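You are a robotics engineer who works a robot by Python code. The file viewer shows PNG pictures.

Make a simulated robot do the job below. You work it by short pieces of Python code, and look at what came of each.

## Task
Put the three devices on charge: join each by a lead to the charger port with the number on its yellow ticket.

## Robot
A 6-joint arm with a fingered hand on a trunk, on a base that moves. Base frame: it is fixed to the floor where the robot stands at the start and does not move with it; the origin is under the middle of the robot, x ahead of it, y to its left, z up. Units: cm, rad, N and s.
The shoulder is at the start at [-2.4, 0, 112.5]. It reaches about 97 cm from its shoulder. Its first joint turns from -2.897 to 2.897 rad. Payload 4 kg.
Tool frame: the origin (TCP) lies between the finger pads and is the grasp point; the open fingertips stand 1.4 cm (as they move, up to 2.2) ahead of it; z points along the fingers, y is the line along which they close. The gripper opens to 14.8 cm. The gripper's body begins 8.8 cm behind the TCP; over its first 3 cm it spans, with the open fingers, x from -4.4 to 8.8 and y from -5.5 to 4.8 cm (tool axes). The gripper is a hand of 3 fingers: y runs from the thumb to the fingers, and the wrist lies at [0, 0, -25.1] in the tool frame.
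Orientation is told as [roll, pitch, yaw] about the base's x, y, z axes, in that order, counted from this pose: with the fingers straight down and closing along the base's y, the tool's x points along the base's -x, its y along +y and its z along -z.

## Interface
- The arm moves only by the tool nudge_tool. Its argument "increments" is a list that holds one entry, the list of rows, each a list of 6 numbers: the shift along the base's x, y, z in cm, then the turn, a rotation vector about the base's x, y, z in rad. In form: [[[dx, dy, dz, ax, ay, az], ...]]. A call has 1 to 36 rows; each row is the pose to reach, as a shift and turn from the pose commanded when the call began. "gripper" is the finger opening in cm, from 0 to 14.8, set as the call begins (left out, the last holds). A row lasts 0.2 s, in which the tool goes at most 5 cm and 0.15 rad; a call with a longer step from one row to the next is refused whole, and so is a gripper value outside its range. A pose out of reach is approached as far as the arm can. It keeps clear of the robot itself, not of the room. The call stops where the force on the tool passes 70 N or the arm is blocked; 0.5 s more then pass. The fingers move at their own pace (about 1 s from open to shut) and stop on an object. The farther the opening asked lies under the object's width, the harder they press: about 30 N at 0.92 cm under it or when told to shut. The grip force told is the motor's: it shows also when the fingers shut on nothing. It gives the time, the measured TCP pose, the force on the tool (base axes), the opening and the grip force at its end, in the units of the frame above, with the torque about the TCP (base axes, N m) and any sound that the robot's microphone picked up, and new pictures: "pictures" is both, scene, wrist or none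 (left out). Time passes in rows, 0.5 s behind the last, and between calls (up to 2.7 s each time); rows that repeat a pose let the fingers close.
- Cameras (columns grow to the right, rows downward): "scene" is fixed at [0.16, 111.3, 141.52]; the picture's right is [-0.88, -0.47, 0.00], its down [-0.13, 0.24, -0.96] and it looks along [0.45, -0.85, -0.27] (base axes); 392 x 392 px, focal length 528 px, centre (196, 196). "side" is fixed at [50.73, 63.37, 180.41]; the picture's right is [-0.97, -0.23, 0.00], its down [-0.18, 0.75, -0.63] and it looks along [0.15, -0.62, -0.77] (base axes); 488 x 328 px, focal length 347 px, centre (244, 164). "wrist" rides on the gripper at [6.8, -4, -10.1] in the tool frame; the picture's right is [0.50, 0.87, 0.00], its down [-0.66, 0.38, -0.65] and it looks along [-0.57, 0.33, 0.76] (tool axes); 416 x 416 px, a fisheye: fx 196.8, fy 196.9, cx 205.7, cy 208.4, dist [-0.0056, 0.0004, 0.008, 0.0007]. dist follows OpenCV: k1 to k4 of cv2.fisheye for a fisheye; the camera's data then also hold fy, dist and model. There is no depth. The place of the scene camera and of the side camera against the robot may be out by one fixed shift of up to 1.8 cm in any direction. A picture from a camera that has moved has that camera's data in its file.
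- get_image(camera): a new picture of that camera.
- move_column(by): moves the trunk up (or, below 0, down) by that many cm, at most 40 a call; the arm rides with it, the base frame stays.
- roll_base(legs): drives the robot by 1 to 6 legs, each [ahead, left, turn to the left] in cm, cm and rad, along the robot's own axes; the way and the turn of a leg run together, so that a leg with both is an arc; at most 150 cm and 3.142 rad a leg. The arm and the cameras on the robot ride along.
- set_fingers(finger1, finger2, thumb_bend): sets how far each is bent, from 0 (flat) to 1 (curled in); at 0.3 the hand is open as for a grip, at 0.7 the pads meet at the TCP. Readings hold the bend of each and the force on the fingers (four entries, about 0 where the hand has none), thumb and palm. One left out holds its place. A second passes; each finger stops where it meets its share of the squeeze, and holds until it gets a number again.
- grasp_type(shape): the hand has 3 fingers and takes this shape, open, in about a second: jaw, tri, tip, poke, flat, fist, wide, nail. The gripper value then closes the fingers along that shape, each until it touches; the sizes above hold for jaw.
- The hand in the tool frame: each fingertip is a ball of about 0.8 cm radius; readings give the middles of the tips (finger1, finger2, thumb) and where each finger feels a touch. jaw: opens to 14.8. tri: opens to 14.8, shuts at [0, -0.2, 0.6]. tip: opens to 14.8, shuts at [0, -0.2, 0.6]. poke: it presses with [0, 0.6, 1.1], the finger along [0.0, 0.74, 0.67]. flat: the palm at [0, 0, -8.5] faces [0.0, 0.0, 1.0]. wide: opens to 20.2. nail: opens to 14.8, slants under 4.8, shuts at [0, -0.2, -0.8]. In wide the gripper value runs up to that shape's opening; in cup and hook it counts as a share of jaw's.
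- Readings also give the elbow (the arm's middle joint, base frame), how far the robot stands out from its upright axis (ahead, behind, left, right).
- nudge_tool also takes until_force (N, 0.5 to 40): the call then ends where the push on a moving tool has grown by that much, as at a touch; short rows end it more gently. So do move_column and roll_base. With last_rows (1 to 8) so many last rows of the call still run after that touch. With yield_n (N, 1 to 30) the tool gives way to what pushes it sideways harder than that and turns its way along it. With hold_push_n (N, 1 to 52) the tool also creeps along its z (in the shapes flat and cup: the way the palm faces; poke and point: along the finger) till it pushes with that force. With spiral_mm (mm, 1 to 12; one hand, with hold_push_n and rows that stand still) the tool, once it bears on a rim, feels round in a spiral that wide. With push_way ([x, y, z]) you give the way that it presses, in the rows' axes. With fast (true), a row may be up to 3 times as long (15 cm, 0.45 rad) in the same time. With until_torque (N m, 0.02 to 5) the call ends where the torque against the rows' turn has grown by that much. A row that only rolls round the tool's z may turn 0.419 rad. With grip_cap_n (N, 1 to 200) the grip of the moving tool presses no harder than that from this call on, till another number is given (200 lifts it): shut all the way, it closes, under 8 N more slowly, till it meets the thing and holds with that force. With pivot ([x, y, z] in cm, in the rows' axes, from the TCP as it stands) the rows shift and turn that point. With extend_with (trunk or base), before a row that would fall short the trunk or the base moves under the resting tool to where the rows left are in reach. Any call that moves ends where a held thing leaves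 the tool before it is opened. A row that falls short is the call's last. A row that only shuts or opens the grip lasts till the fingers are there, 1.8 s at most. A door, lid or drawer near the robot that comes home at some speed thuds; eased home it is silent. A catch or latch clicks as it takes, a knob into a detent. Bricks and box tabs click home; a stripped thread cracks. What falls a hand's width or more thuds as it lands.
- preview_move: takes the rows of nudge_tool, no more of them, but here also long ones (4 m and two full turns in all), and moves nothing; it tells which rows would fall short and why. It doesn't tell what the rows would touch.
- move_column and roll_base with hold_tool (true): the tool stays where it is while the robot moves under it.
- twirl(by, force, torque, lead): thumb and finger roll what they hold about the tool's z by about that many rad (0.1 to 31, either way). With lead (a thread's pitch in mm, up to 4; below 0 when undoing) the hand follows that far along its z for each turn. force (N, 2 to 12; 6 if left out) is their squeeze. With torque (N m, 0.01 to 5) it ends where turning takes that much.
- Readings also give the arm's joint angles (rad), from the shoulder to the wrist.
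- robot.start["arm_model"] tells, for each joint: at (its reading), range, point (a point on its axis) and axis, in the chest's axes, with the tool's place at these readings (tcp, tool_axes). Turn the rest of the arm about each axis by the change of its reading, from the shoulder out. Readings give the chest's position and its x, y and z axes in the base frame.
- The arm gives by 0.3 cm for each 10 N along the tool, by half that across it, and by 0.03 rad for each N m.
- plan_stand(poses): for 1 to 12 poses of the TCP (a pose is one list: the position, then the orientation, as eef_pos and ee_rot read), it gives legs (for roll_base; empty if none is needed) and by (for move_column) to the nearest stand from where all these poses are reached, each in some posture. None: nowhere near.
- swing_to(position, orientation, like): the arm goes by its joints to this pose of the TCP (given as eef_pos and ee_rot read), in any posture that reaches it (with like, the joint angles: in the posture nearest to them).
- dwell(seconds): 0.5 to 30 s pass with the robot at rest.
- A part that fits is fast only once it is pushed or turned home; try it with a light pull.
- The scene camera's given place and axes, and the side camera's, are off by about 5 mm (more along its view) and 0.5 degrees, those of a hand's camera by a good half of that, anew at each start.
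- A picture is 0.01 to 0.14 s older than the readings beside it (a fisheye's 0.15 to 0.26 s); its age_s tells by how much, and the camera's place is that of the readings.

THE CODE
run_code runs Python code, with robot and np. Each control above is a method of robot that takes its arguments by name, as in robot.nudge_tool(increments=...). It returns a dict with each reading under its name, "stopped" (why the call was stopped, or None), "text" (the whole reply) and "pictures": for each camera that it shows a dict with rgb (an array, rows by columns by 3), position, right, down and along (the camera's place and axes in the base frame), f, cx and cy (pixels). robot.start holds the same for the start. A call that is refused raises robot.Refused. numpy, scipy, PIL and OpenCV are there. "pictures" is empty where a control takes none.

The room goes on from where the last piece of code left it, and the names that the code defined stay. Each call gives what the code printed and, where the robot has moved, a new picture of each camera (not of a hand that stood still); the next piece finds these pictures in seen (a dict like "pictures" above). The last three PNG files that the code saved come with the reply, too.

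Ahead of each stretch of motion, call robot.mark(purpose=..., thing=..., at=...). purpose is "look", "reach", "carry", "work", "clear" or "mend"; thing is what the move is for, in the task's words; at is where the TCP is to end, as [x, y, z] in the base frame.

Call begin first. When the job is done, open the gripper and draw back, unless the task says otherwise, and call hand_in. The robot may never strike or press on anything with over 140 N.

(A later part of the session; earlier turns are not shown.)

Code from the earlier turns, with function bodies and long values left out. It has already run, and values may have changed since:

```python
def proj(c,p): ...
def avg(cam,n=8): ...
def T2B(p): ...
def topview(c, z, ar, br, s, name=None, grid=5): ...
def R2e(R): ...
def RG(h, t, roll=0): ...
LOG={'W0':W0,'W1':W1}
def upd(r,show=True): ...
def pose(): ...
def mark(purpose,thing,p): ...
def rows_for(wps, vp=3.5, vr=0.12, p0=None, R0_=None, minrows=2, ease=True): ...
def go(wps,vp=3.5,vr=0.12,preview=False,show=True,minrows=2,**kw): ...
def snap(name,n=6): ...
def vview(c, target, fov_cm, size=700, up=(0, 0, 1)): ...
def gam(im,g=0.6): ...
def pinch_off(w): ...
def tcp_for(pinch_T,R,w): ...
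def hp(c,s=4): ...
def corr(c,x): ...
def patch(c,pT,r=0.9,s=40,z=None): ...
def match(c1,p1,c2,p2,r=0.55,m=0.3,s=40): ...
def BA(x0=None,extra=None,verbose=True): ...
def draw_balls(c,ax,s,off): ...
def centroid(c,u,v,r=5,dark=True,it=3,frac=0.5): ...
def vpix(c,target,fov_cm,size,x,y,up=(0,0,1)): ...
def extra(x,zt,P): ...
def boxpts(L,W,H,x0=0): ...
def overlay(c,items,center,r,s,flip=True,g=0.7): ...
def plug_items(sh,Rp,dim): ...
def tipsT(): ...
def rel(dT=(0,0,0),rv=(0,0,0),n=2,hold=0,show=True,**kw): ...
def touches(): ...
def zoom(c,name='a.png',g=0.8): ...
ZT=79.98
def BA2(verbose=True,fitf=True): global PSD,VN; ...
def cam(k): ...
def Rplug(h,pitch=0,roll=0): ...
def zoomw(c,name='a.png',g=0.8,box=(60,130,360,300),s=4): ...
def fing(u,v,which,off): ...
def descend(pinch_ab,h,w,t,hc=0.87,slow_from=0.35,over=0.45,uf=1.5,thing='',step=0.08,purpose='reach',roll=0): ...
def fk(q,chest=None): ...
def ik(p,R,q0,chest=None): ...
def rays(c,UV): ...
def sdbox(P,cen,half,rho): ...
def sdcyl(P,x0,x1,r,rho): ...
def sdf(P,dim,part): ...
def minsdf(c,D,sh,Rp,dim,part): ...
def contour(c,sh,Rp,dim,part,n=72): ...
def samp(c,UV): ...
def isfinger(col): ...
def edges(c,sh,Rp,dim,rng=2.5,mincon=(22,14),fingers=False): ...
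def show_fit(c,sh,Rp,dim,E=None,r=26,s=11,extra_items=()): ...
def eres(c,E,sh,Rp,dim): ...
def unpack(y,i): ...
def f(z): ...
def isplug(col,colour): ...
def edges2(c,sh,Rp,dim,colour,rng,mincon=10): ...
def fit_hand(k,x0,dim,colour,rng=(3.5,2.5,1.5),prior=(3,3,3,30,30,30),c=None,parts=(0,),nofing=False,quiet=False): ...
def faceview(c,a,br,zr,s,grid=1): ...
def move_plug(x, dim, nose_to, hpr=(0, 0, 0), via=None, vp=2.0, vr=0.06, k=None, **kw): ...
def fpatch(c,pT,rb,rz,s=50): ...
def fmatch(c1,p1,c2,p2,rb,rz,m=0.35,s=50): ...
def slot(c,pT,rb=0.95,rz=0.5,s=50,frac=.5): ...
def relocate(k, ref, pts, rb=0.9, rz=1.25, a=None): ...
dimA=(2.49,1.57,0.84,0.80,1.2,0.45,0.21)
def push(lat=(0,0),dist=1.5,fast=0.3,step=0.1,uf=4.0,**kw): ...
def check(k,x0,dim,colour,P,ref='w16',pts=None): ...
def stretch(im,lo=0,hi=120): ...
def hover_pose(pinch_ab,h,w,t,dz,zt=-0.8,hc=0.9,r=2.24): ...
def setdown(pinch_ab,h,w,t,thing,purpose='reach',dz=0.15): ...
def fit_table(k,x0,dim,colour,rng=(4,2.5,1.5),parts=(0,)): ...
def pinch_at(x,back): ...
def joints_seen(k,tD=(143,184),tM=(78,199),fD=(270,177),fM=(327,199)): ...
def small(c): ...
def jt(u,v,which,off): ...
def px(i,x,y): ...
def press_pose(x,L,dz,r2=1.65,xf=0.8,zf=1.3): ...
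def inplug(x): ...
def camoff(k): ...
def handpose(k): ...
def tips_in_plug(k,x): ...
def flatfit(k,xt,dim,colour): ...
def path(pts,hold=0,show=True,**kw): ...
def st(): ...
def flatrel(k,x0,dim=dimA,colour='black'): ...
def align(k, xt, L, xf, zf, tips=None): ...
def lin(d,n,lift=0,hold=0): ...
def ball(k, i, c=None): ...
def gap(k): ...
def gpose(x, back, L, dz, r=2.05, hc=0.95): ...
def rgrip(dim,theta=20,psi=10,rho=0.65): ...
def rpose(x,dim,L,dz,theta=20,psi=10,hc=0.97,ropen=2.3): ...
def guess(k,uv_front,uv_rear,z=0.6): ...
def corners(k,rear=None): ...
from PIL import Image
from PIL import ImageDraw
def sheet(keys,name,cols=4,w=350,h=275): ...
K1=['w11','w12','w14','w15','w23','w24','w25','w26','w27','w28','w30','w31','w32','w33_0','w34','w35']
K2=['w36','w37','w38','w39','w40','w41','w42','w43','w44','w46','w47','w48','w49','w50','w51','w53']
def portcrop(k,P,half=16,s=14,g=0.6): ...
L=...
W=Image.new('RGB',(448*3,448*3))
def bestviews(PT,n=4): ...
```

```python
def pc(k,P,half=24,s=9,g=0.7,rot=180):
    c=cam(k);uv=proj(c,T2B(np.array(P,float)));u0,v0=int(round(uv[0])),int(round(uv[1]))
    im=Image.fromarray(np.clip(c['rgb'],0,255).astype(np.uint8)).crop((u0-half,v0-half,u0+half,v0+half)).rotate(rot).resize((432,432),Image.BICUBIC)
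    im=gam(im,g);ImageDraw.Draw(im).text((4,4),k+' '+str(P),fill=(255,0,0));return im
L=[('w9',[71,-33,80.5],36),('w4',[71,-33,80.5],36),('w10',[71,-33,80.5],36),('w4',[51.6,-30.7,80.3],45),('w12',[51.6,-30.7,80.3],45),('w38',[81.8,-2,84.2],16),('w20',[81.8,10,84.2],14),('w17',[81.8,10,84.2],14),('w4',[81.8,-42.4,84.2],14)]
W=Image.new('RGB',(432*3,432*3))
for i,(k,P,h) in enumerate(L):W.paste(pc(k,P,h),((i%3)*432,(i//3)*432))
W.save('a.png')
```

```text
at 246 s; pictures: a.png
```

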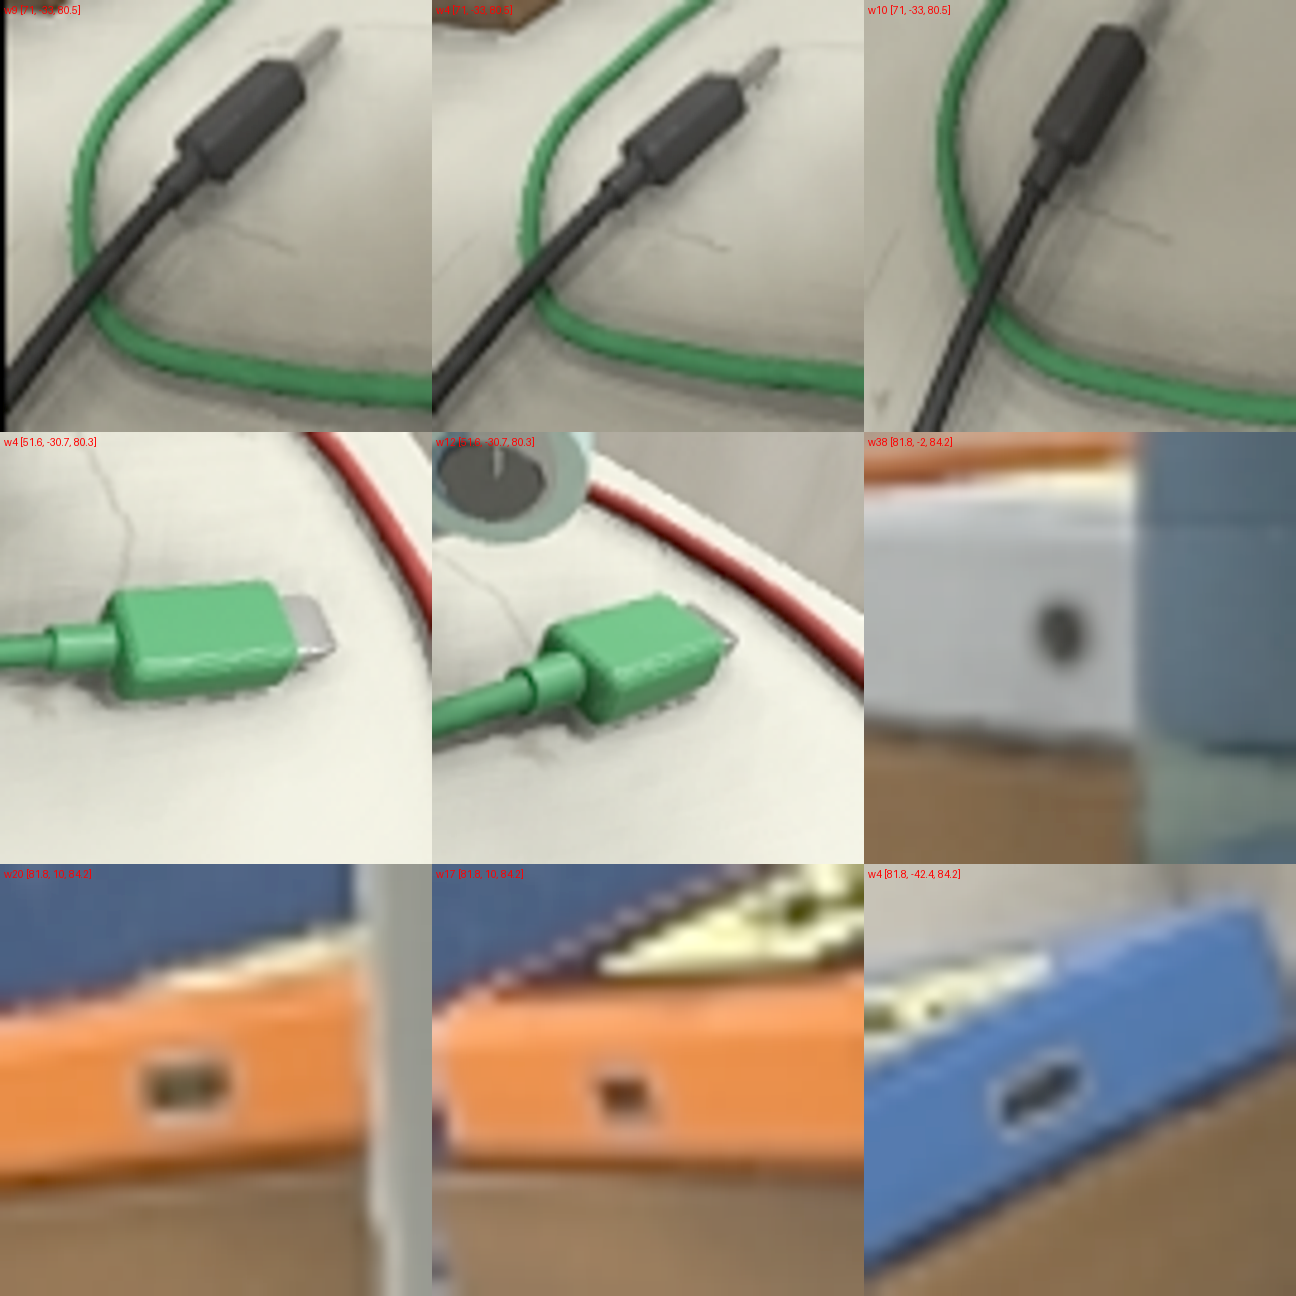

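```python
K1=['w56','w57','w58','w60','w61','w62','w63','w64','w65','w66','w70','w71','w74','w75','w76','w77']
K2=['w78','w83','w84','w85','w86','w87','w88','w89','w90','w91','w96','w97','w98','w99','w103','w104']
sheet(K1,'a.png');sheet(K2,'b.png')
e1=np.array([.866,.5]);e2=np.array([-.5,.866])
for k in K1+K2+['w107','w108']:
    t=LOG[k]['tips'];print(k,t.tolist(),'f1 r %.2f lat %.2f'%(t[0,:2]@e1,t[0,:2]@e2),'f2 r %.2f lat %.2f'%(t[1,:2]@(e1*[-1,1]),t[1,:2]@(e2*[-1,1])))
```

```text
w56 [[2.17, 1.25, 0.59], [-1.42, 0.76, 0.47], [0.06, -2.54, 0.52]] f1 r 2.50 lat -0.00 f2 r 1.61 lat -0.05
w57 [[2.1, 1.25, 0.61], [-1.49, 0.89, 0.55], [0.06, -2.54, 0.52]] f1 r 2.44 lat 0.03 f2 r 1.74 lat 0.03
w58 [[2.19, 1.36, 0.61], [-1.63, 0.82, 0.6], [0.03, -2.41, 0.63]] f1 r 2.58 lat 0.08 f2 r 1.82 lat -0.10
w60 [[1.82, 1.03, 0.59], [-1.19, 0.68, 0.62], [0.03, -2.05, 0.68]] f1 r 2.09 lat -0.02 f2 r 1.37 lat -0.01
w61 [[1.82, 1.03, 0.59], [-1.19, 0.68, 0.62], [0.03, -2.05, 0.68]] f1 r 2.09 lat -0.02 f2 r 1.37 lat -0.01
w62 [[1.82, 1.03, 0.59], [-1.19, 0.68, 0.62], [0.03, -2.05, 0.68]] f1 r 2.09 lat -0.02 f2 r 1.37 lat -0.01
w63 [[1.88, 0.96, 0.54], [-1.1, 0.71, 0.63], [0.03, -2.05, 0.68]] f1 r 2.11 lat -0.11 f2 r 1.31 lat 0.06
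w64 [[1.88, 0.96, 0.54], [-1.12, 0.73, 0.69], [0.03, -2.05, 0.68]] f1 r 2.11 lat -0.11 f2 r 1.33 lat 0.07
w65 [[1.16, 1.05, 0.83], [-1.12, 0.73, 0.69], [0.03, -1.21, 0.7]] f1 r 1.53 lat 0.33 f2 r 1.33 lat 0.07
w66 [[1.32, 0.07, 0.52], [-7.44, 4.3, 0.42], [0.0, -1.15, 0.58]] f1 r 1.18 lat -0.60 f2 r 8.59 lat 0.00
w70 [[1.79, 1.0, 0.56], [-0.86, 0.47, 0.57], [0.01, -2.03, 0.57]] f1 r 2.05 lat -0.03 f2 r 0.98 lat -0.02
w71 [[1.79, 1.0, 0.56], [-0.86, 0.47, 0.57], [0.01, -2.03, 0.57]] f1 r 2.05 lat -0.03 f2 r 0.98 lat -0.02
w74 [[1.43, 0.87, 0.51], [-1.94, 1.17, 0.57], [0.01, -1.49, 0.66]] f1 r 1.67 lat 0.04 f2 r 2.27 lat 0.04
w75 [[1.37, 0.93, 0.61], [-1.94, 1.17, 0.57], [0.01, -1.49, 0.66]] f1 r 1.65 lat 0.12 f2 r 2.27 lat 0.04
w76 [[1.31, 1.12, 0.71], [-1.94, 1.17, 0.57], [0.01, -0.42, 0.27]] f1 r 1.69 lat 0.31 f2 r 2.27 lat 0.04
w77 [[1.31, 1.12, 0.71], [-1.94, 1.17, 0.57], [0.0, -0.53, 0.36]] f1 r 1.69 lat 0.31 f2 r 2.27 lat 0.04
w78 [[1.98, 1.18, 0.64], [-1.94, 1.17, 0.57], [0.02, -2.24, 0.62]] f1 r 2.30 lat 0.03 f2 r 2.27 lat 0.04
w83 [[1.8, 1.11, 0.64], [-0.82, 0.51, 0.59], [0.0, -2.07, 0.64]] f1 r 2.11 lat 0.06 f2 r 0.97 lat 0.03
w84 [[1.8, 1.11, 0.64], [-0.99, 0.53, 0.65], [0.0, -2.07, 0.64]] f1 r 2.11 lat 0.06 f2 r 1.12 lat -0.04
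w85 [[1.23, 1.09, 0.85], [-0.88, 0.44, 0.52], [0.0, -1.23, 0.58]] f1 r 1.61 lat 0.33 f2 r 0.98 lat -0.06
w86 [[1.22, 1.04, 0.78], [-0.88, 0.44, 0.52], [-0.02, -1.35, 0.62]] f1 r 1.58 lat 0.29 f2 r 0.98 lat -0.06
w87 [[1.31, 0.65, 0.84], [-2.39, 1.39, 0.45], [0.03, -1.61, 0.73]] f1 r 1.46 lat -0.09 f2 r 2.76 lat 0.01
w88 [[1.26, -1.05, 0.36], [-2.39, 1.39, 0.45], [0.09, 0.61, -0.41]] f1 r 0.57 lat -1.54 f2 r 2.76 lat 0.01
w89 [[1.45, -1.81, 0.21], [-2.39, 1.39, 0.45], [-0.08, -0.8, 0.57]] f1 r 0.35 lat -2.29 f2 r 2.76 lat 0.01
w90 [[3.75, -0.43, 0.55], [-2.39, 1.39, 0.45], [-0.02, -5.22, 0.93]] f1 r 3.03 lat -2.25 f2 r 2.76 lat 0.01
w91 [[3.58, -0.18, 0.63], [-2.39, 1.39, 0.45], [0.0, -3.21, 0.9]] f1 r 3.01 lat -1.95 f2 r 2.76 lat 0.01
w96 [[1.98, 1.09, 0.54], [-9.18, 5.23, -0.79], [0.0, -2.31, 0.57]] f1 r 2.26 lat -0.05 f2 r 10.56 lat -0.06
w97 [[1.19, 0.71, 0.82], [-9.18, 5.23, -0.79], [0.02, -1.96, 0.67]] f1 r 1.39 lat 0.02 f2 r 10.56 lat -0.06
w98 [[1.01, 0.62, 0.59], [-9.18, 5.23, -0.79], [0.01, -1.4, 0.64]] f1 r 1.18 lat 0.03 f2 r 10.56 lat -0.06
w99 [[1.89, 1.14, 0.64], [-9.18, 5.23, -0.79], [-0.03, -2.29, 0.62]] f1 r 2.21 lat 0.04 f2 r 10.56 lat -0.06
w103 [[1.78, 1.06, 0.57], [-1.11, 0.63, 0.57], [-0.03, -2.11, 0.6]] f1 r 2.07 lat 0.03 f2 r 1.28 lat -0.01
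w104 [[1.78, 1.06, 0.57], [-1.04, 0.57, 0.53], [-0.03, -2.11, 0.6]] f1 r 2.07 lat 0.03 f2 r 1.19 lat -0.03
w107 [[1.78, 1.06, 0.57], [-0.91, 0.55, 0.51], [-0.04, -2.03, 0.52]] f1 r 2.07 lat 0.03 f2 r 1.06 lat 0.02
w108 [[1.43, 1.09, 0.93], [-1.12, 0.57, 0.61], [0.01, -0.79, 0.28]] f1 r 1.78 lat 0.23 f2 r 1.25 lat -0.07
at 246 s; pictures: a.png, b.png
```

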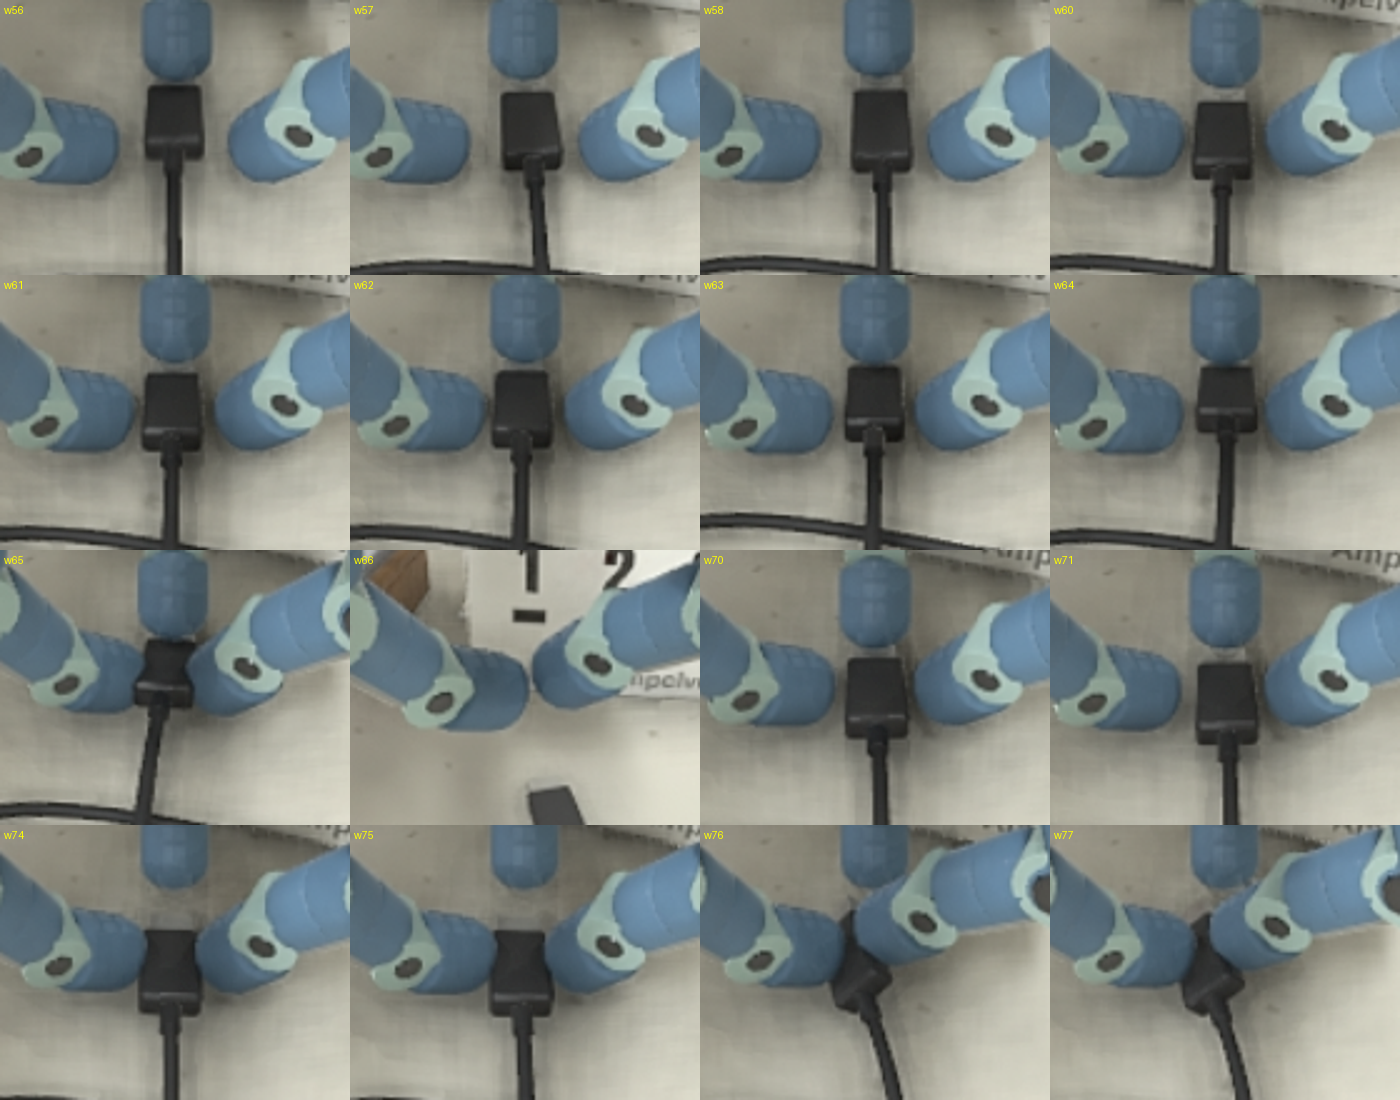

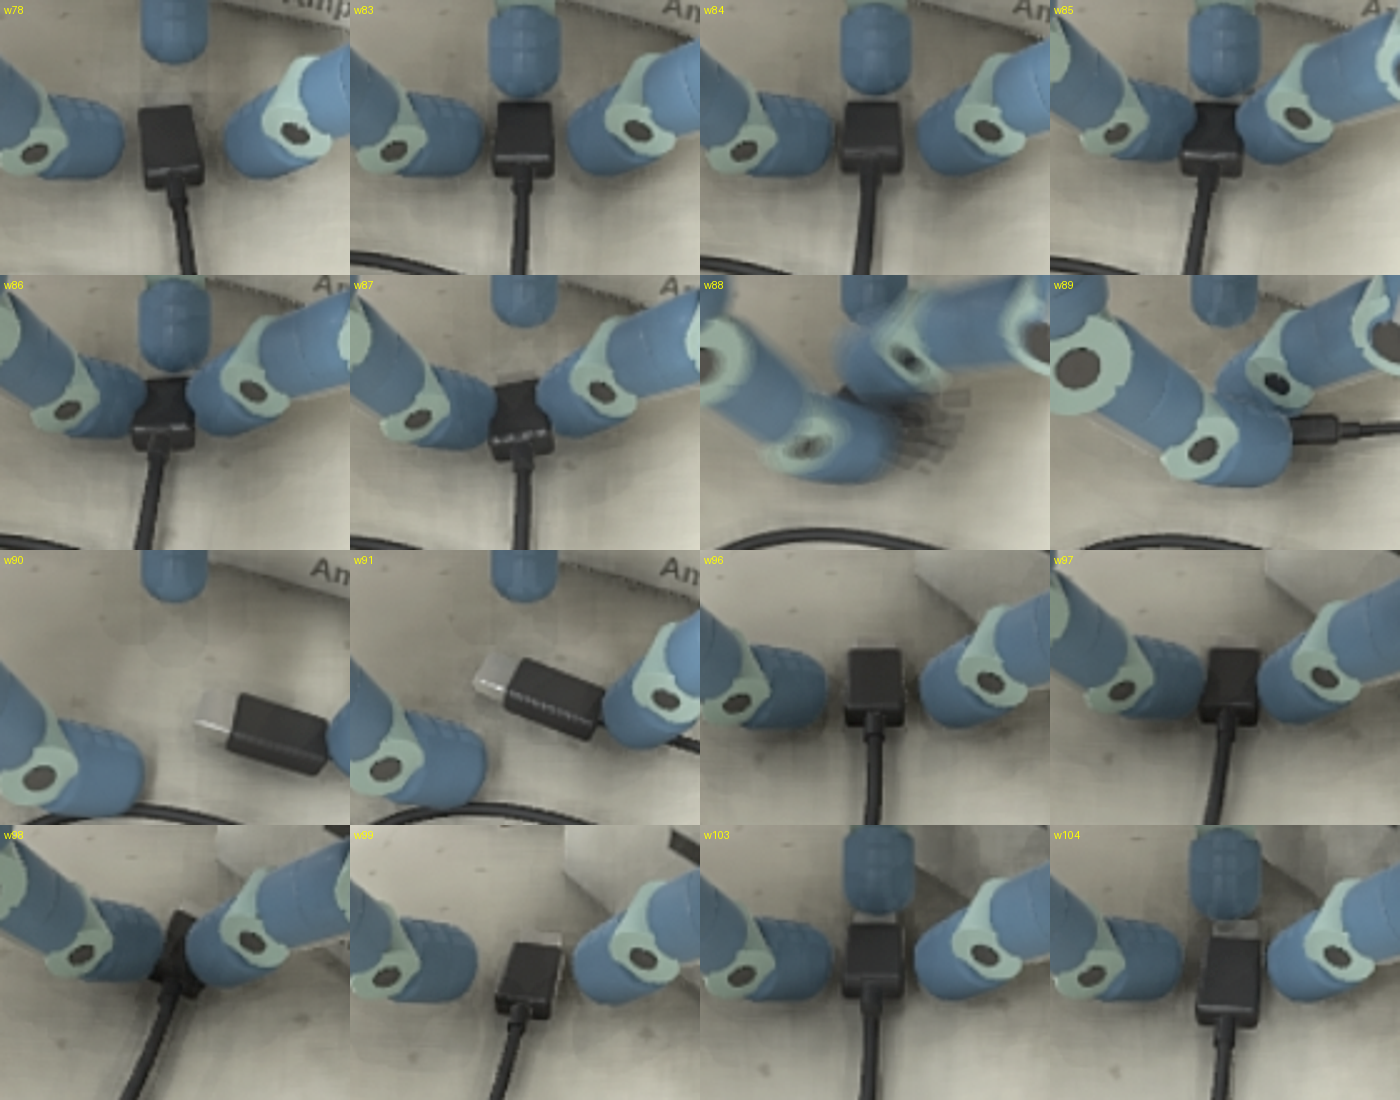

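```python
s=avg('side',6)
topview(s,80.2,(44,86),(-52,14),18,'a.png')
```

```text
at 246 s; pictures: a.png
```

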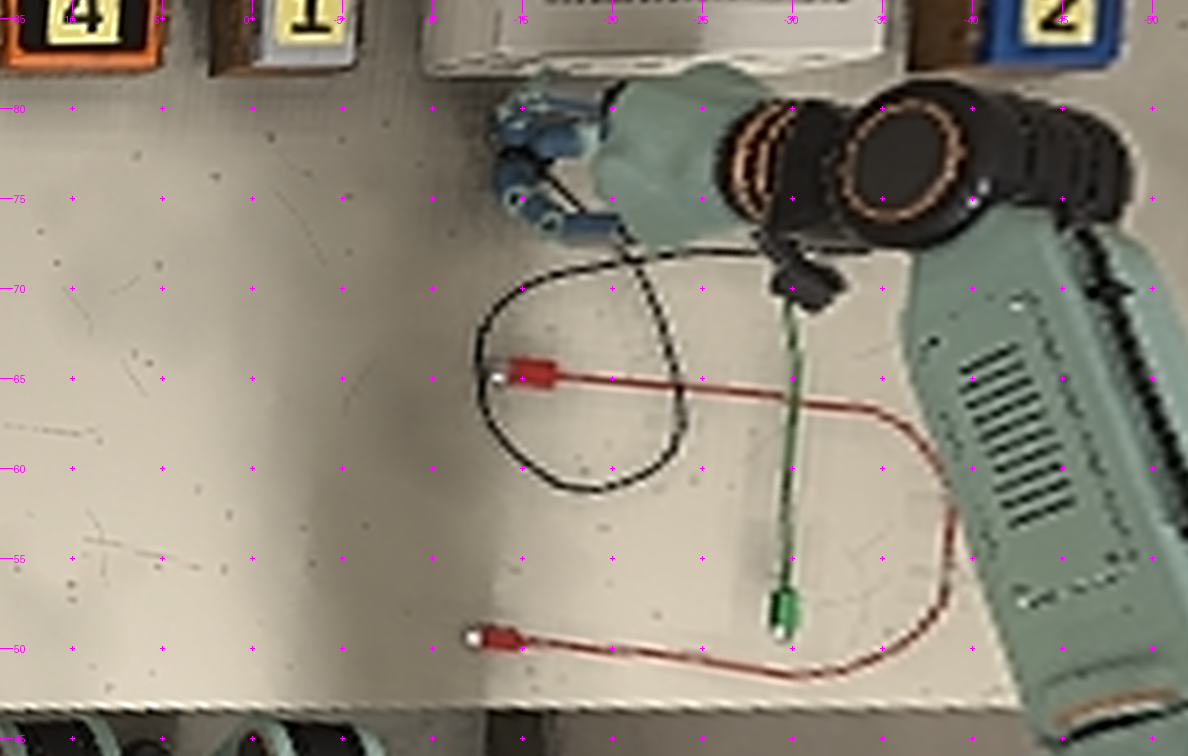

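```python
x0=[78.0,-15.85,45]
pe,Rh=hover_pose(pinch_at(x0,1.6),45,1.57,27,2.0)
p,R=pose();mark('mend','black lead, USB plug',pe)
r=go([(p+[0,0,0.9],R),(pe,Rh)],vp=0.6,vr=0.06,gripper=3.0,grip_cap_n=30);print(r['shape']);print(tipsT())
c=snap('w109',4)
x,t,im=flatrel('w109',x0);im.save('a.png')
```

```text
t 248.3 stop None TCP_T [ 77.78 -16.1   82.39] rot [0.246, -0.403, 0.549] F_T [ 0.12 -0.25  0.  ] tq [-0.03, -0.01, -0.01]
   bend [0.67, 0.67, 0.55] ff [0.1, 0.0, 0.1, 0.1, 0.0, 0.0] tips [[2.02, 1.05, -0.8], [-2.0, 1.19, -0.75], [0.0, -2.33, -0.88]] gf 0.2 q [0.175, 0.445, 0.0, 1.534, 0.623, 0.764, -2.426]
    {"joints allow a turn about the tool's z of": [5.411, -0.524]}
nail
[[ 75.4  -15.78  82.55]
 [ 78.98 -14.84  84.11]
 [ 78.21 -18.54  82.65]]
w109 shoulder,heading [ 77.71 -15.33  60.04] rms 1.74 39
   f2 [ 1.12 -0.66  4.1 ] f1 [-1.49  1.97  2.54] th [-2.47 -1.84  2.65]
at 248 s; pictures: scene, wrist, side, a.png
```

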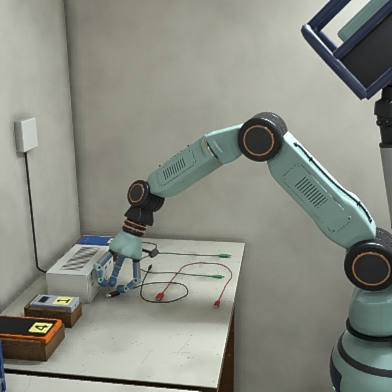

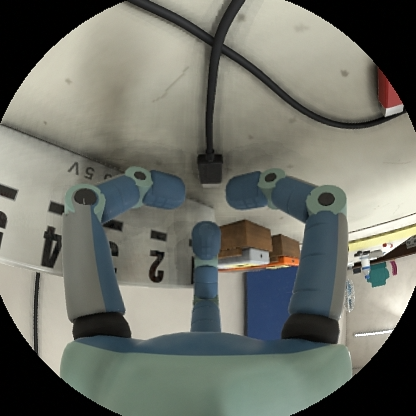

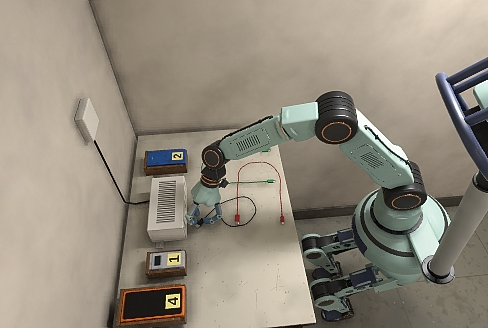

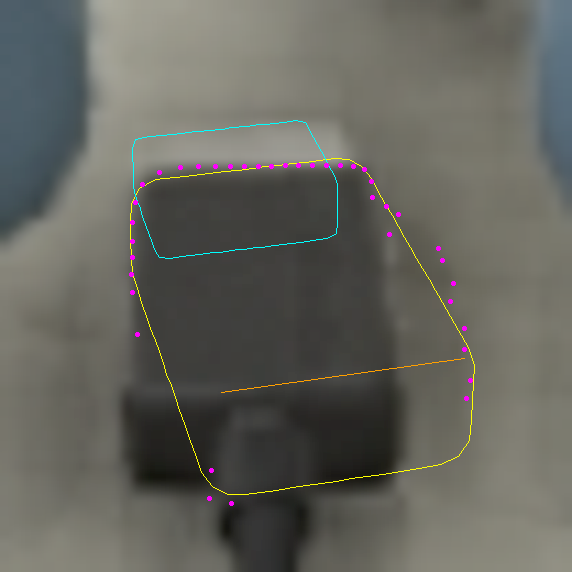

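```python
import cv2
from scipy.optimize import minimize
def softmask(c,colour):
    I=c['rgb'].astype(float);r_,g_,b_=I[...,0],I[...,1],I[...,2]
    if colour=='black':
        m=np.clip((80-I.max(-1))/25,0,1)*np.clip((r_*1.2+6-b_)/6,0,1)
    elif colour=='green':m=np.clip((g_/(r_+3)-1.15)/.2,0,1)*np.clip((g_/(b_+3)-1.08)/.1,0,1)
    else:m=np.clip((r_/(g_+3)-1.3)/.3,0,1)*np.clip((r_/(b_+3)-1.2)/.3,0,1)
    return m
def hullpts(dim):
    L,W,H=dim[:3];k=dim[6]*.42
    return np.array([[sx*(L/2-k*(j==0))-L/2,sy*(W/2-k*(j==1)),sz*(H/2-k*(j==2))] for sx in(-1,1) for sy in(-1,1) for sz in(-1,1) for j in range(3)])*1.0
def silscore(c,M,F,sh,Rp,dim,org,S=4):
    q=(proj(c,sh+hullpts(dim)@Rp.T)+.5-org)*S-.5
    m=np.zeros(M.shape,np.uint8);cv2.fillConvexPoly(m,cv2.convexHull((q*16).astype(np.int32)),255,cv2.LINE_AA,4)
    return ((M-.5)*(1-F)*m).sum()/255/S/S
def coarse(k,x0,dim,colour,r=40,S=4,da=1.0,dh=15,z=None,pitch=0):
    c=cam(k);z=z or ZT+dim[2]/2
    u,v=np.round(proj(c,T2B([x0[0],x0[1],z])-Rplug(x0[2])[:,0]*dim[0]/2)).astype(int);org=np.array([max(u-r,0),max(v-r,0)])
    cr=lambda A:cv2.resize(A[org[1]:v+r,org[0]:u+r].astype(np.float32),None,fx=S,fy=S,interpolation=cv2.INTER_LINEAR)
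    M=cr(softmask(c,colour));F=cr(isfinger(c['rgb'].astype(float))*1.0)
    f=lambda x:-silscore(c,M,F,T2B([x[0],x[1],z]),Rplug(x[2],pitch),dim,org,S)
    G=[[x0[0]+a,x0[1]+b,x0[2]+h] for a in np.linspace(-da,da,7) for b in np.linspace(-da,da,7) for h in (-dh,0,dh)]
    x=np.array(min(G,key=f))
    s=minimize(f,x,method='Nelder-Mead',options=dict(initial_simplex=np.vstack([x,x+np.diag([.2,.2,5])]),xatol=.01,fatol=.05))
    print('coarse',s.x,-s.fun);return s.x
xc=coarse('w109',x0,dimA,'black')
x,im=fit_table('w109',xc,dimA,'black',rng=(2,1.5));im.save('a.png');print(tips_in_plug('w109',[x[0],x[1],ZT,x[2],0,0]))
```

```text
coarse [ 77.62 -15.63  46.22] 378.4754943847656
w109 shoulder,heading [ 77.75 -15.37  48.06] rms 1.1 64
[[-1.86  1.68  2.54]
 [ 1.24 -0.35  4.1 ]
 [-2.03 -2.25  2.65]]
at 248 s; pictures: a.png
```

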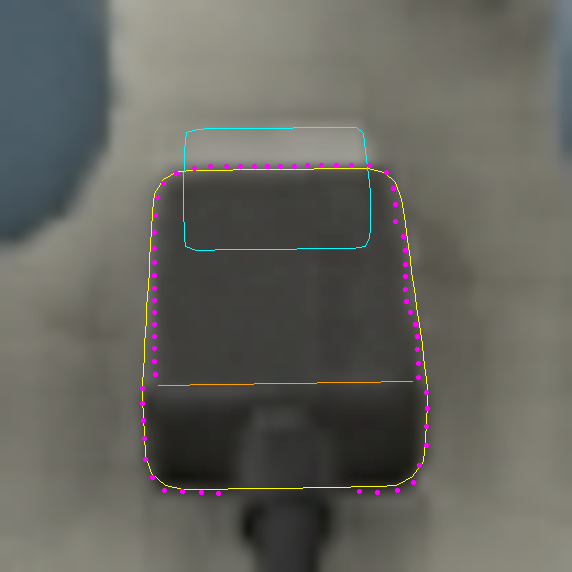

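```python
r=setdown(pinch_at(x,1.5),47,1.57,27,'black lead, USB plug')
c=snap('w110',4);x2,im=fit_table('w110',x,dimA,'black',rng=(2.5,1.5));print(tips_in_plug('w110',[x2[0],x2[1],ZT,x2[2],0,0]));zoom(c,'a.png')
```

```text
t 250.9 stop None TCP_T [ 77.52 -15.43  80.6 ] rot [0.25, -0.401, 0.573] F_T [1.94 0.71 2.9 ] tq [-0.06, 0.01, 0.06]
   bend [0.67, 0.67, 0.55] ff [1.2, 0.1, 0.0, 0.1, 2.0, 0.1] tips [[1.93, 1.1, -0.78], [-2.0, 1.19, -0.75], [-0.01, -2.31, -0.88]] gf 0.0 q [0.171, 0.469, 0.0, 1.546, 0.653, 0.747, -2.482]
    {'mean force': [0.48, 0.23, 2.27], 'touch': [[2.53, 0.93, -0.06], None, [0.47, -2.58, -0.13]], "joints allow a turn about the tool's z of": [5.411, -0.524]}
[[ 75.2  -15.1   80.79]
 [ 78.69 -14.14  82.32]
 [ 78.01 -17.84  80.86]] [[74.94, -15.15, 79.88], None, [77.9, -17.94, 79.94]]
w110 shoulder,heading [ 77.85 -15.39  47.12] rms 0.83 61
[[-1.68  2.11  0.84]
 [ 1.39  0.2   2.37]
 [-1.78 -1.81  0.91]]
at 251 s; pictures: scene, wrist, side, a.png
```

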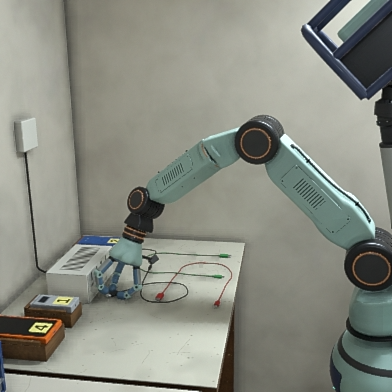

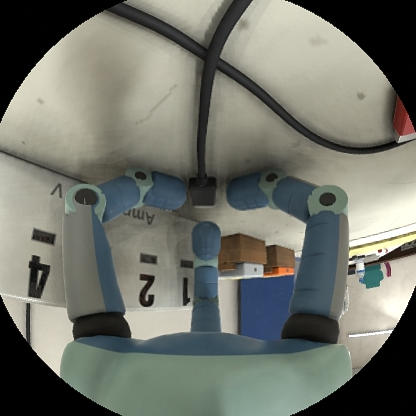

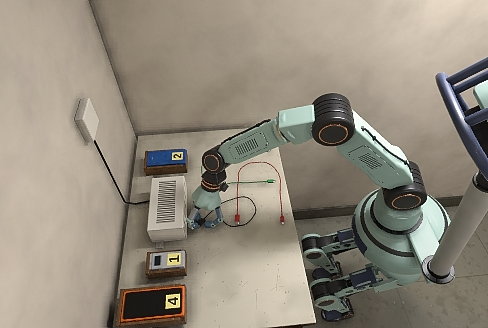

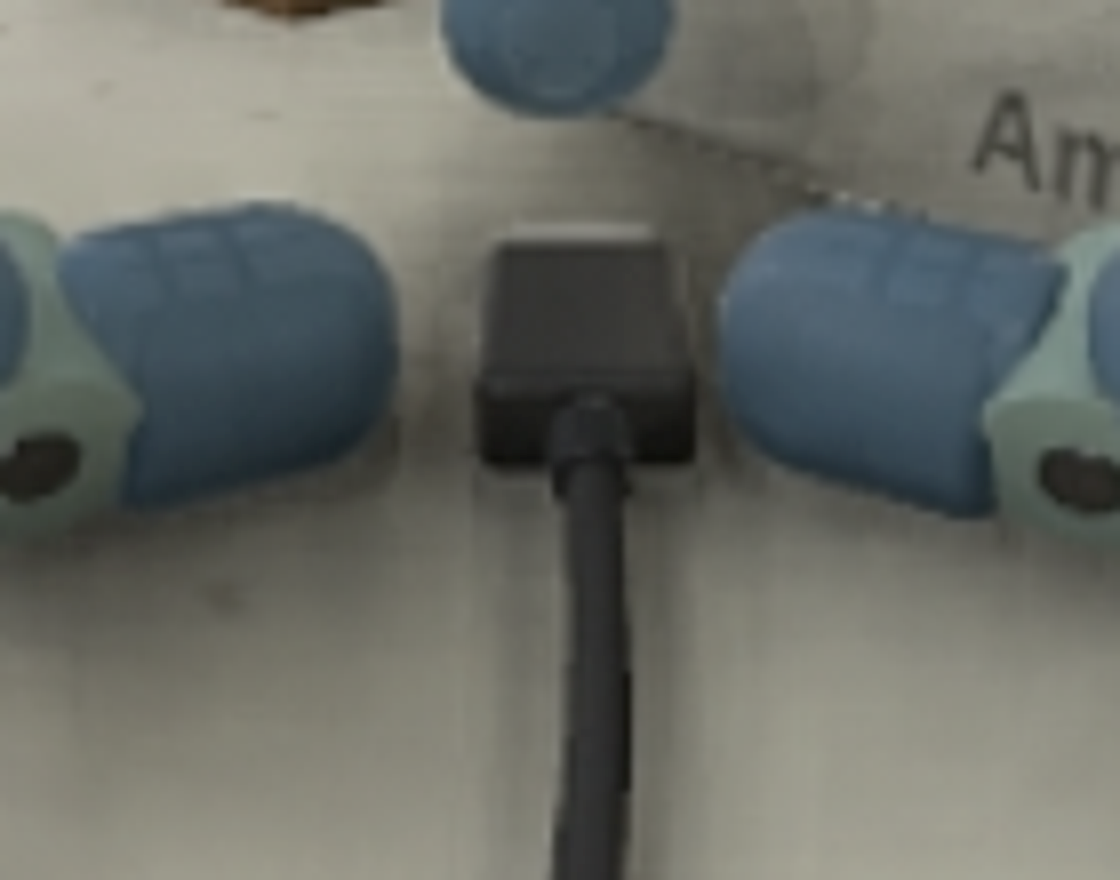

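```python
r=rel(n=8,gripper=1.1,grip_cap_n=8,hold_push_n=3,push_way=[0,0,-1]);st();print(tipsT(),touches())
c=snap('w111',4);zoom(c,'a.png')
x3,im=fit_table('w111',x2,dimA,'black',rng=(3,2,1.5));print(tips_in_plug('w111',[x3[0],x3[1],ZT,x3[2],0,0]))
```

```text
t 253.0 stop None TCP_T [ 77.52 -15.55  80.56] rot [0.25, -0.401, 0.573] F_T [0.99 0.72 3.  ] tq [-0.08, -0.01, 0.02]
   bend [0.71, 0.75, 0.58] ff [6.3, 0.0, 0.0, 0.0, 8.6, 0.1] tips [[1.34, 0.91, -0.89], [-0.81, 0.53, -1.2], [0.04, -1.72, -0.89]] gf 7.9 q [0.169, 0.471, 0.0, 1.548, 0.656, 0.744, -2.485]
    {'mean force': [-0.04, 0.28, 2.15], 'touch': [[1.15, 0.36, -0.35], None, [0.42, -1.42, -0.28]], "joints allow a turn about the tool's z of": [5.411, -0.524]}
   dist 2.93 r [1.62 0.97 1.72] n0 [-0.19 -0.55  0.54] n2 [0.38 0.3  0.61]
[[ 75.75 -15.31  81.04]
 [ 77.7  -15.29  82.07]
 [ 77.77 -17.44  80.95]] [[76.27, -15.59, 80.51], None, [77.52, -17.04, 80.32]]
w111 shoulder,heading [ 77.98 -15.1   44.63] rms 1.1 41
[[-1.82  1.45  1.04]
 [-0.42  0.09  2.08]
 [-1.88 -1.48  0.95]]
at 253 s; pictures: scene, wrist, side, a.png
```

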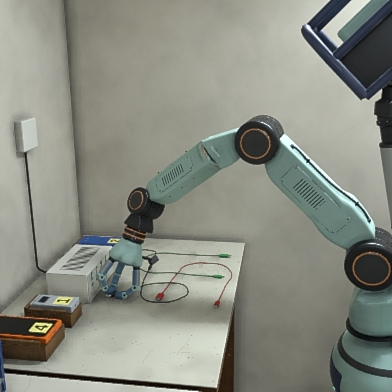

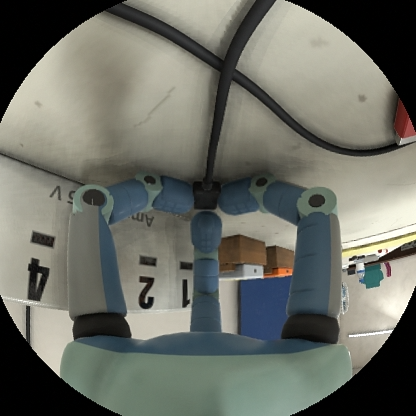

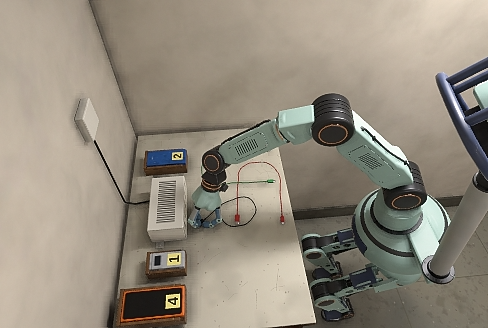

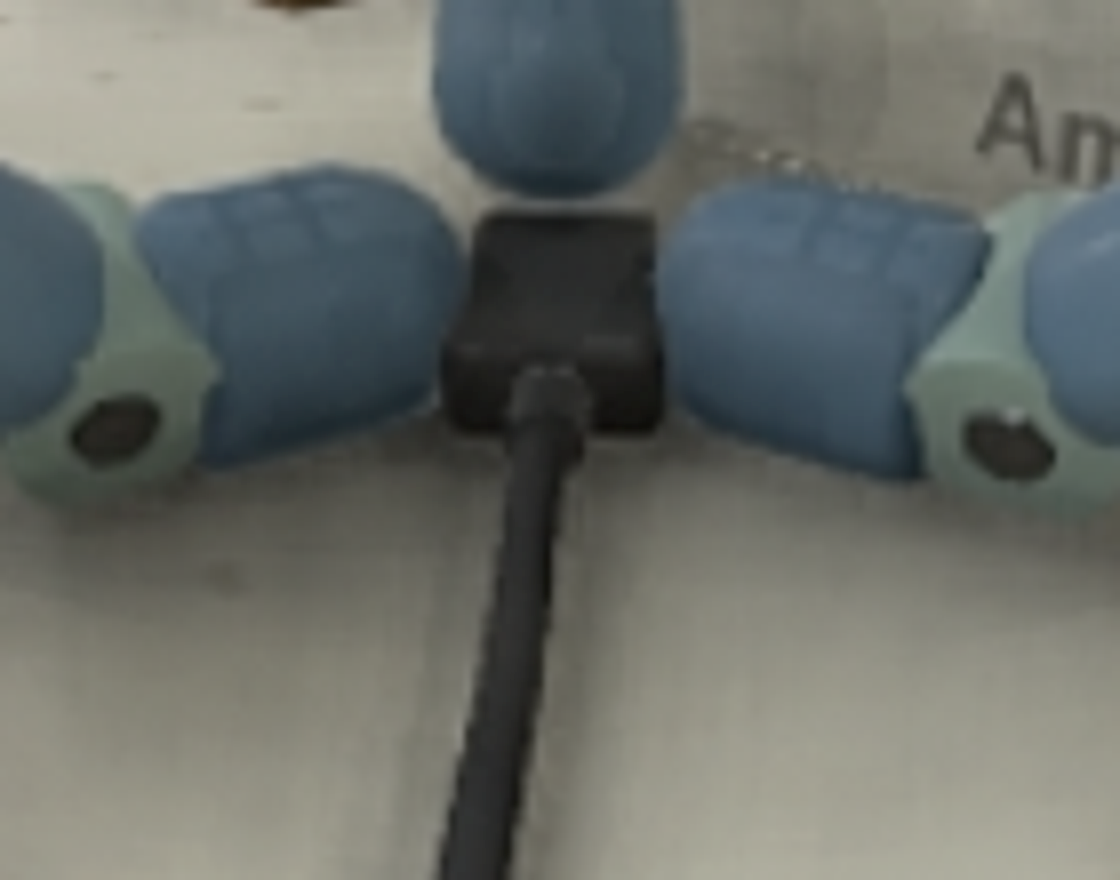

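```python
r=upd(robot.set_fingers(finger2=0.6));st()
p,R=pose()
pin=T2B([76.76,-16.37,81.0]);off=R.T@(pin-p);print(off)
R1=RG(3,27);p1=T2B([73,-14,87.3])-R1@off
mark('carry','black lead, USB plug',p1)
r=go([(p+[0,0,1.6],R)],vp=0.8)
c=snap('w112',3);zoom(c,'a.png');st()
```

```text
t 254.3 stop None TCP_T [ 77.51 -15.56  80.57] rot [0.25, -0.403, 0.573] F_T [-0.4   0.67  3.1 ] tq [-0.04, -0.05, 0.02]
   bend [0.71, 0.72, 0.58] ff [6.2, 0.0, 0.0, 0.1, 9.7, 0.0] tips [[1.27, 0.9, -0.82], [-1.24, 0.65, -0.56], [0.04, -1.72, -0.89]] gf 8.0 q [0.169, 0.471, 0.0, 1.548, 0.656, 0.744, -2.485]
    {'mean force': [0.4, 0.43, 2.98], 'touch': [[1.13, 0.32, -0.25], None, [0.41, -1.45, -0.33]]}
   dist 2.90 r [1.56 1.4  1.72] n0 [-0.14 -0.58  0.57] n2 [0.37 0.27 0.56]
[ 0.68 -0.4  -0.88]
t 255.4 stop None TCP_T [ 77.44 -15.53  82.  ] rot [0.253, -0.404, 0.573] F_T [-0.1  -0.28 -1.3 ] tq [0.02, 0.0, -0.04]
   bend [0.71, 0.68, 0.58] ff [5.5, 0.0, 0.0, 0.0, 5.6, 0.1] tips [[1.27, 0.9, -0.82], [-1.49, 0.89, -0.1], [0.0, -1.75, -0.78]] gf 5.4 q [0.173, 0.45, 0.0, 1.538, 0.639, 0.771, -2.461]
    {'touch': [[1.11, 0.18, -0.22], None, [0.33, -1.19, -0.36]], "joints allow a turn about the tool's z of": [5.411, -0.524]}
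   dist 2.94 r [1.56 1.74 1.75] n0 [-0.16 -0.72  0.6 ] n2 [0.33 0.56 0.42]
at 255 s; pictures: scene, wrist, side, a.png
```

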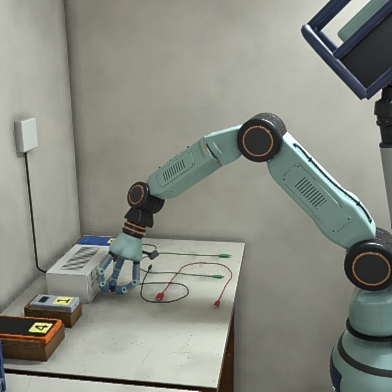

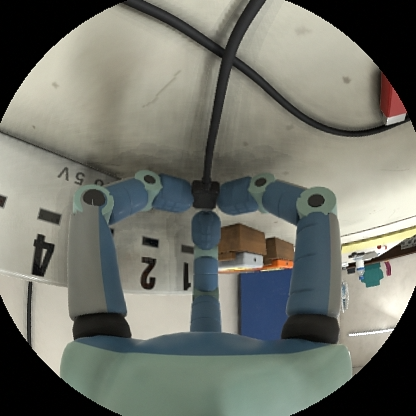

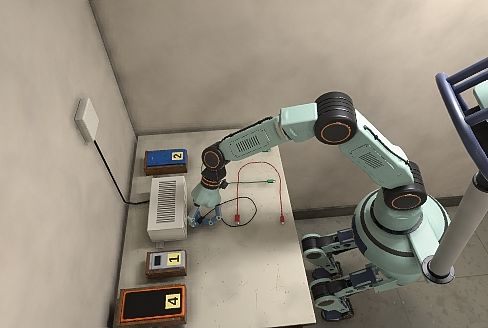

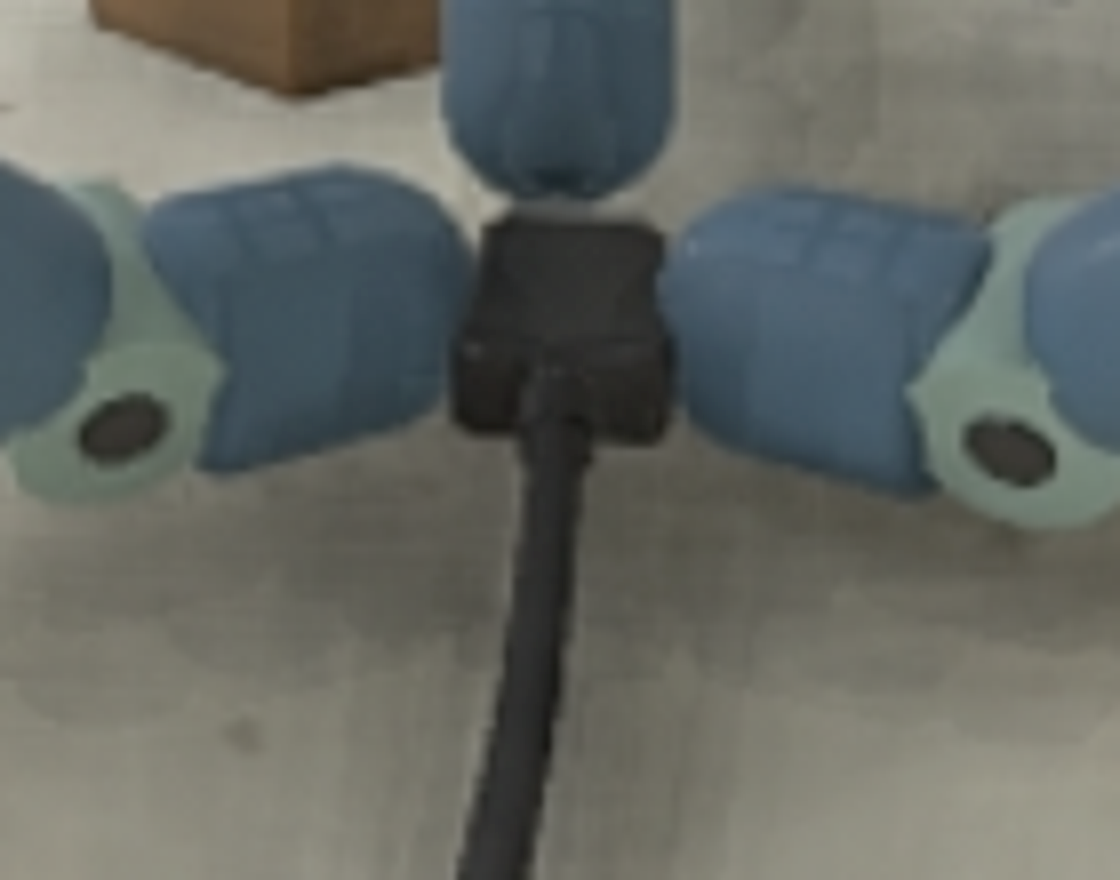

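```python
r=go([(p1,R1)],vp=1.2,vr=0.09);st()
if r['stopped'] is None:
    r=upd(robot.set_fingers(finger2=0.12));st()
c=snap('w113',3);zoom(c,'a.png')
```

```text
t 257.9 stop None TCP_T [ 74.16 -13.77  86.9 ] rot [0.252, -0.406, -0.188] F_T [-1.07  0.26 -0.2 ] tq [-0.03, -0.02, 0.02]
   bend [0.71, 0.67, 0.58] ff [5.4, 0.0, 0.1, 0.0, 5.5, 0.1] tips [[1.36, 0.91, -0.9], [-1.62, 0.93, -0.16], [0.0, -1.75, -0.78]] gf 4.9 q [-0.007, 0.202, 0.0, 1.806, 0.059, 0.44, -1.15]
    {'touch': [[1.15, 0.12, -0.09], None, [0.35, -1.22, -0.43]], "joints allow a turn about the tool's z of": [4.189, -1.745]}
   dist 2.99 r [1.64 1.87 1.75] n0 [-0.21 -0.79  0.81] n2 [0.35 0.53 0.35]
t 259.1 stop None TCP_T [ 74.17 -13.79  86.87] rot [0.253, -0.407, -0.184] F_T [0.25 0.12 0.6 ] tq [0.01, 0.02, 0.0]
   bend [0.71, 0.54, 0.59] ff [5.4, 0.0, 0.0, 0.0, 5.4, 0.1] tips [[1.36, 0.91, -0.9], [-3.31, 1.85, 0.39], [0.0, -1.75, -0.78]] gf 5.4 q [-0.007, 0.202, 0.0, 1.805, 0.061, 0.442, -1.152]
    {'mean force': [-0.08, -0.07, 0.01], 'touch': [[1.14, 0.15, -0.14], None, [0.36, -1.32, -0.37]]}
   dist 2.99 r [1.64 3.79 1.75] n0 [-0.22 -0.76  0.76] n2 [0.36 0.43 0.41]
at 259 s; pictures: scene, wrist, side, a.png
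```

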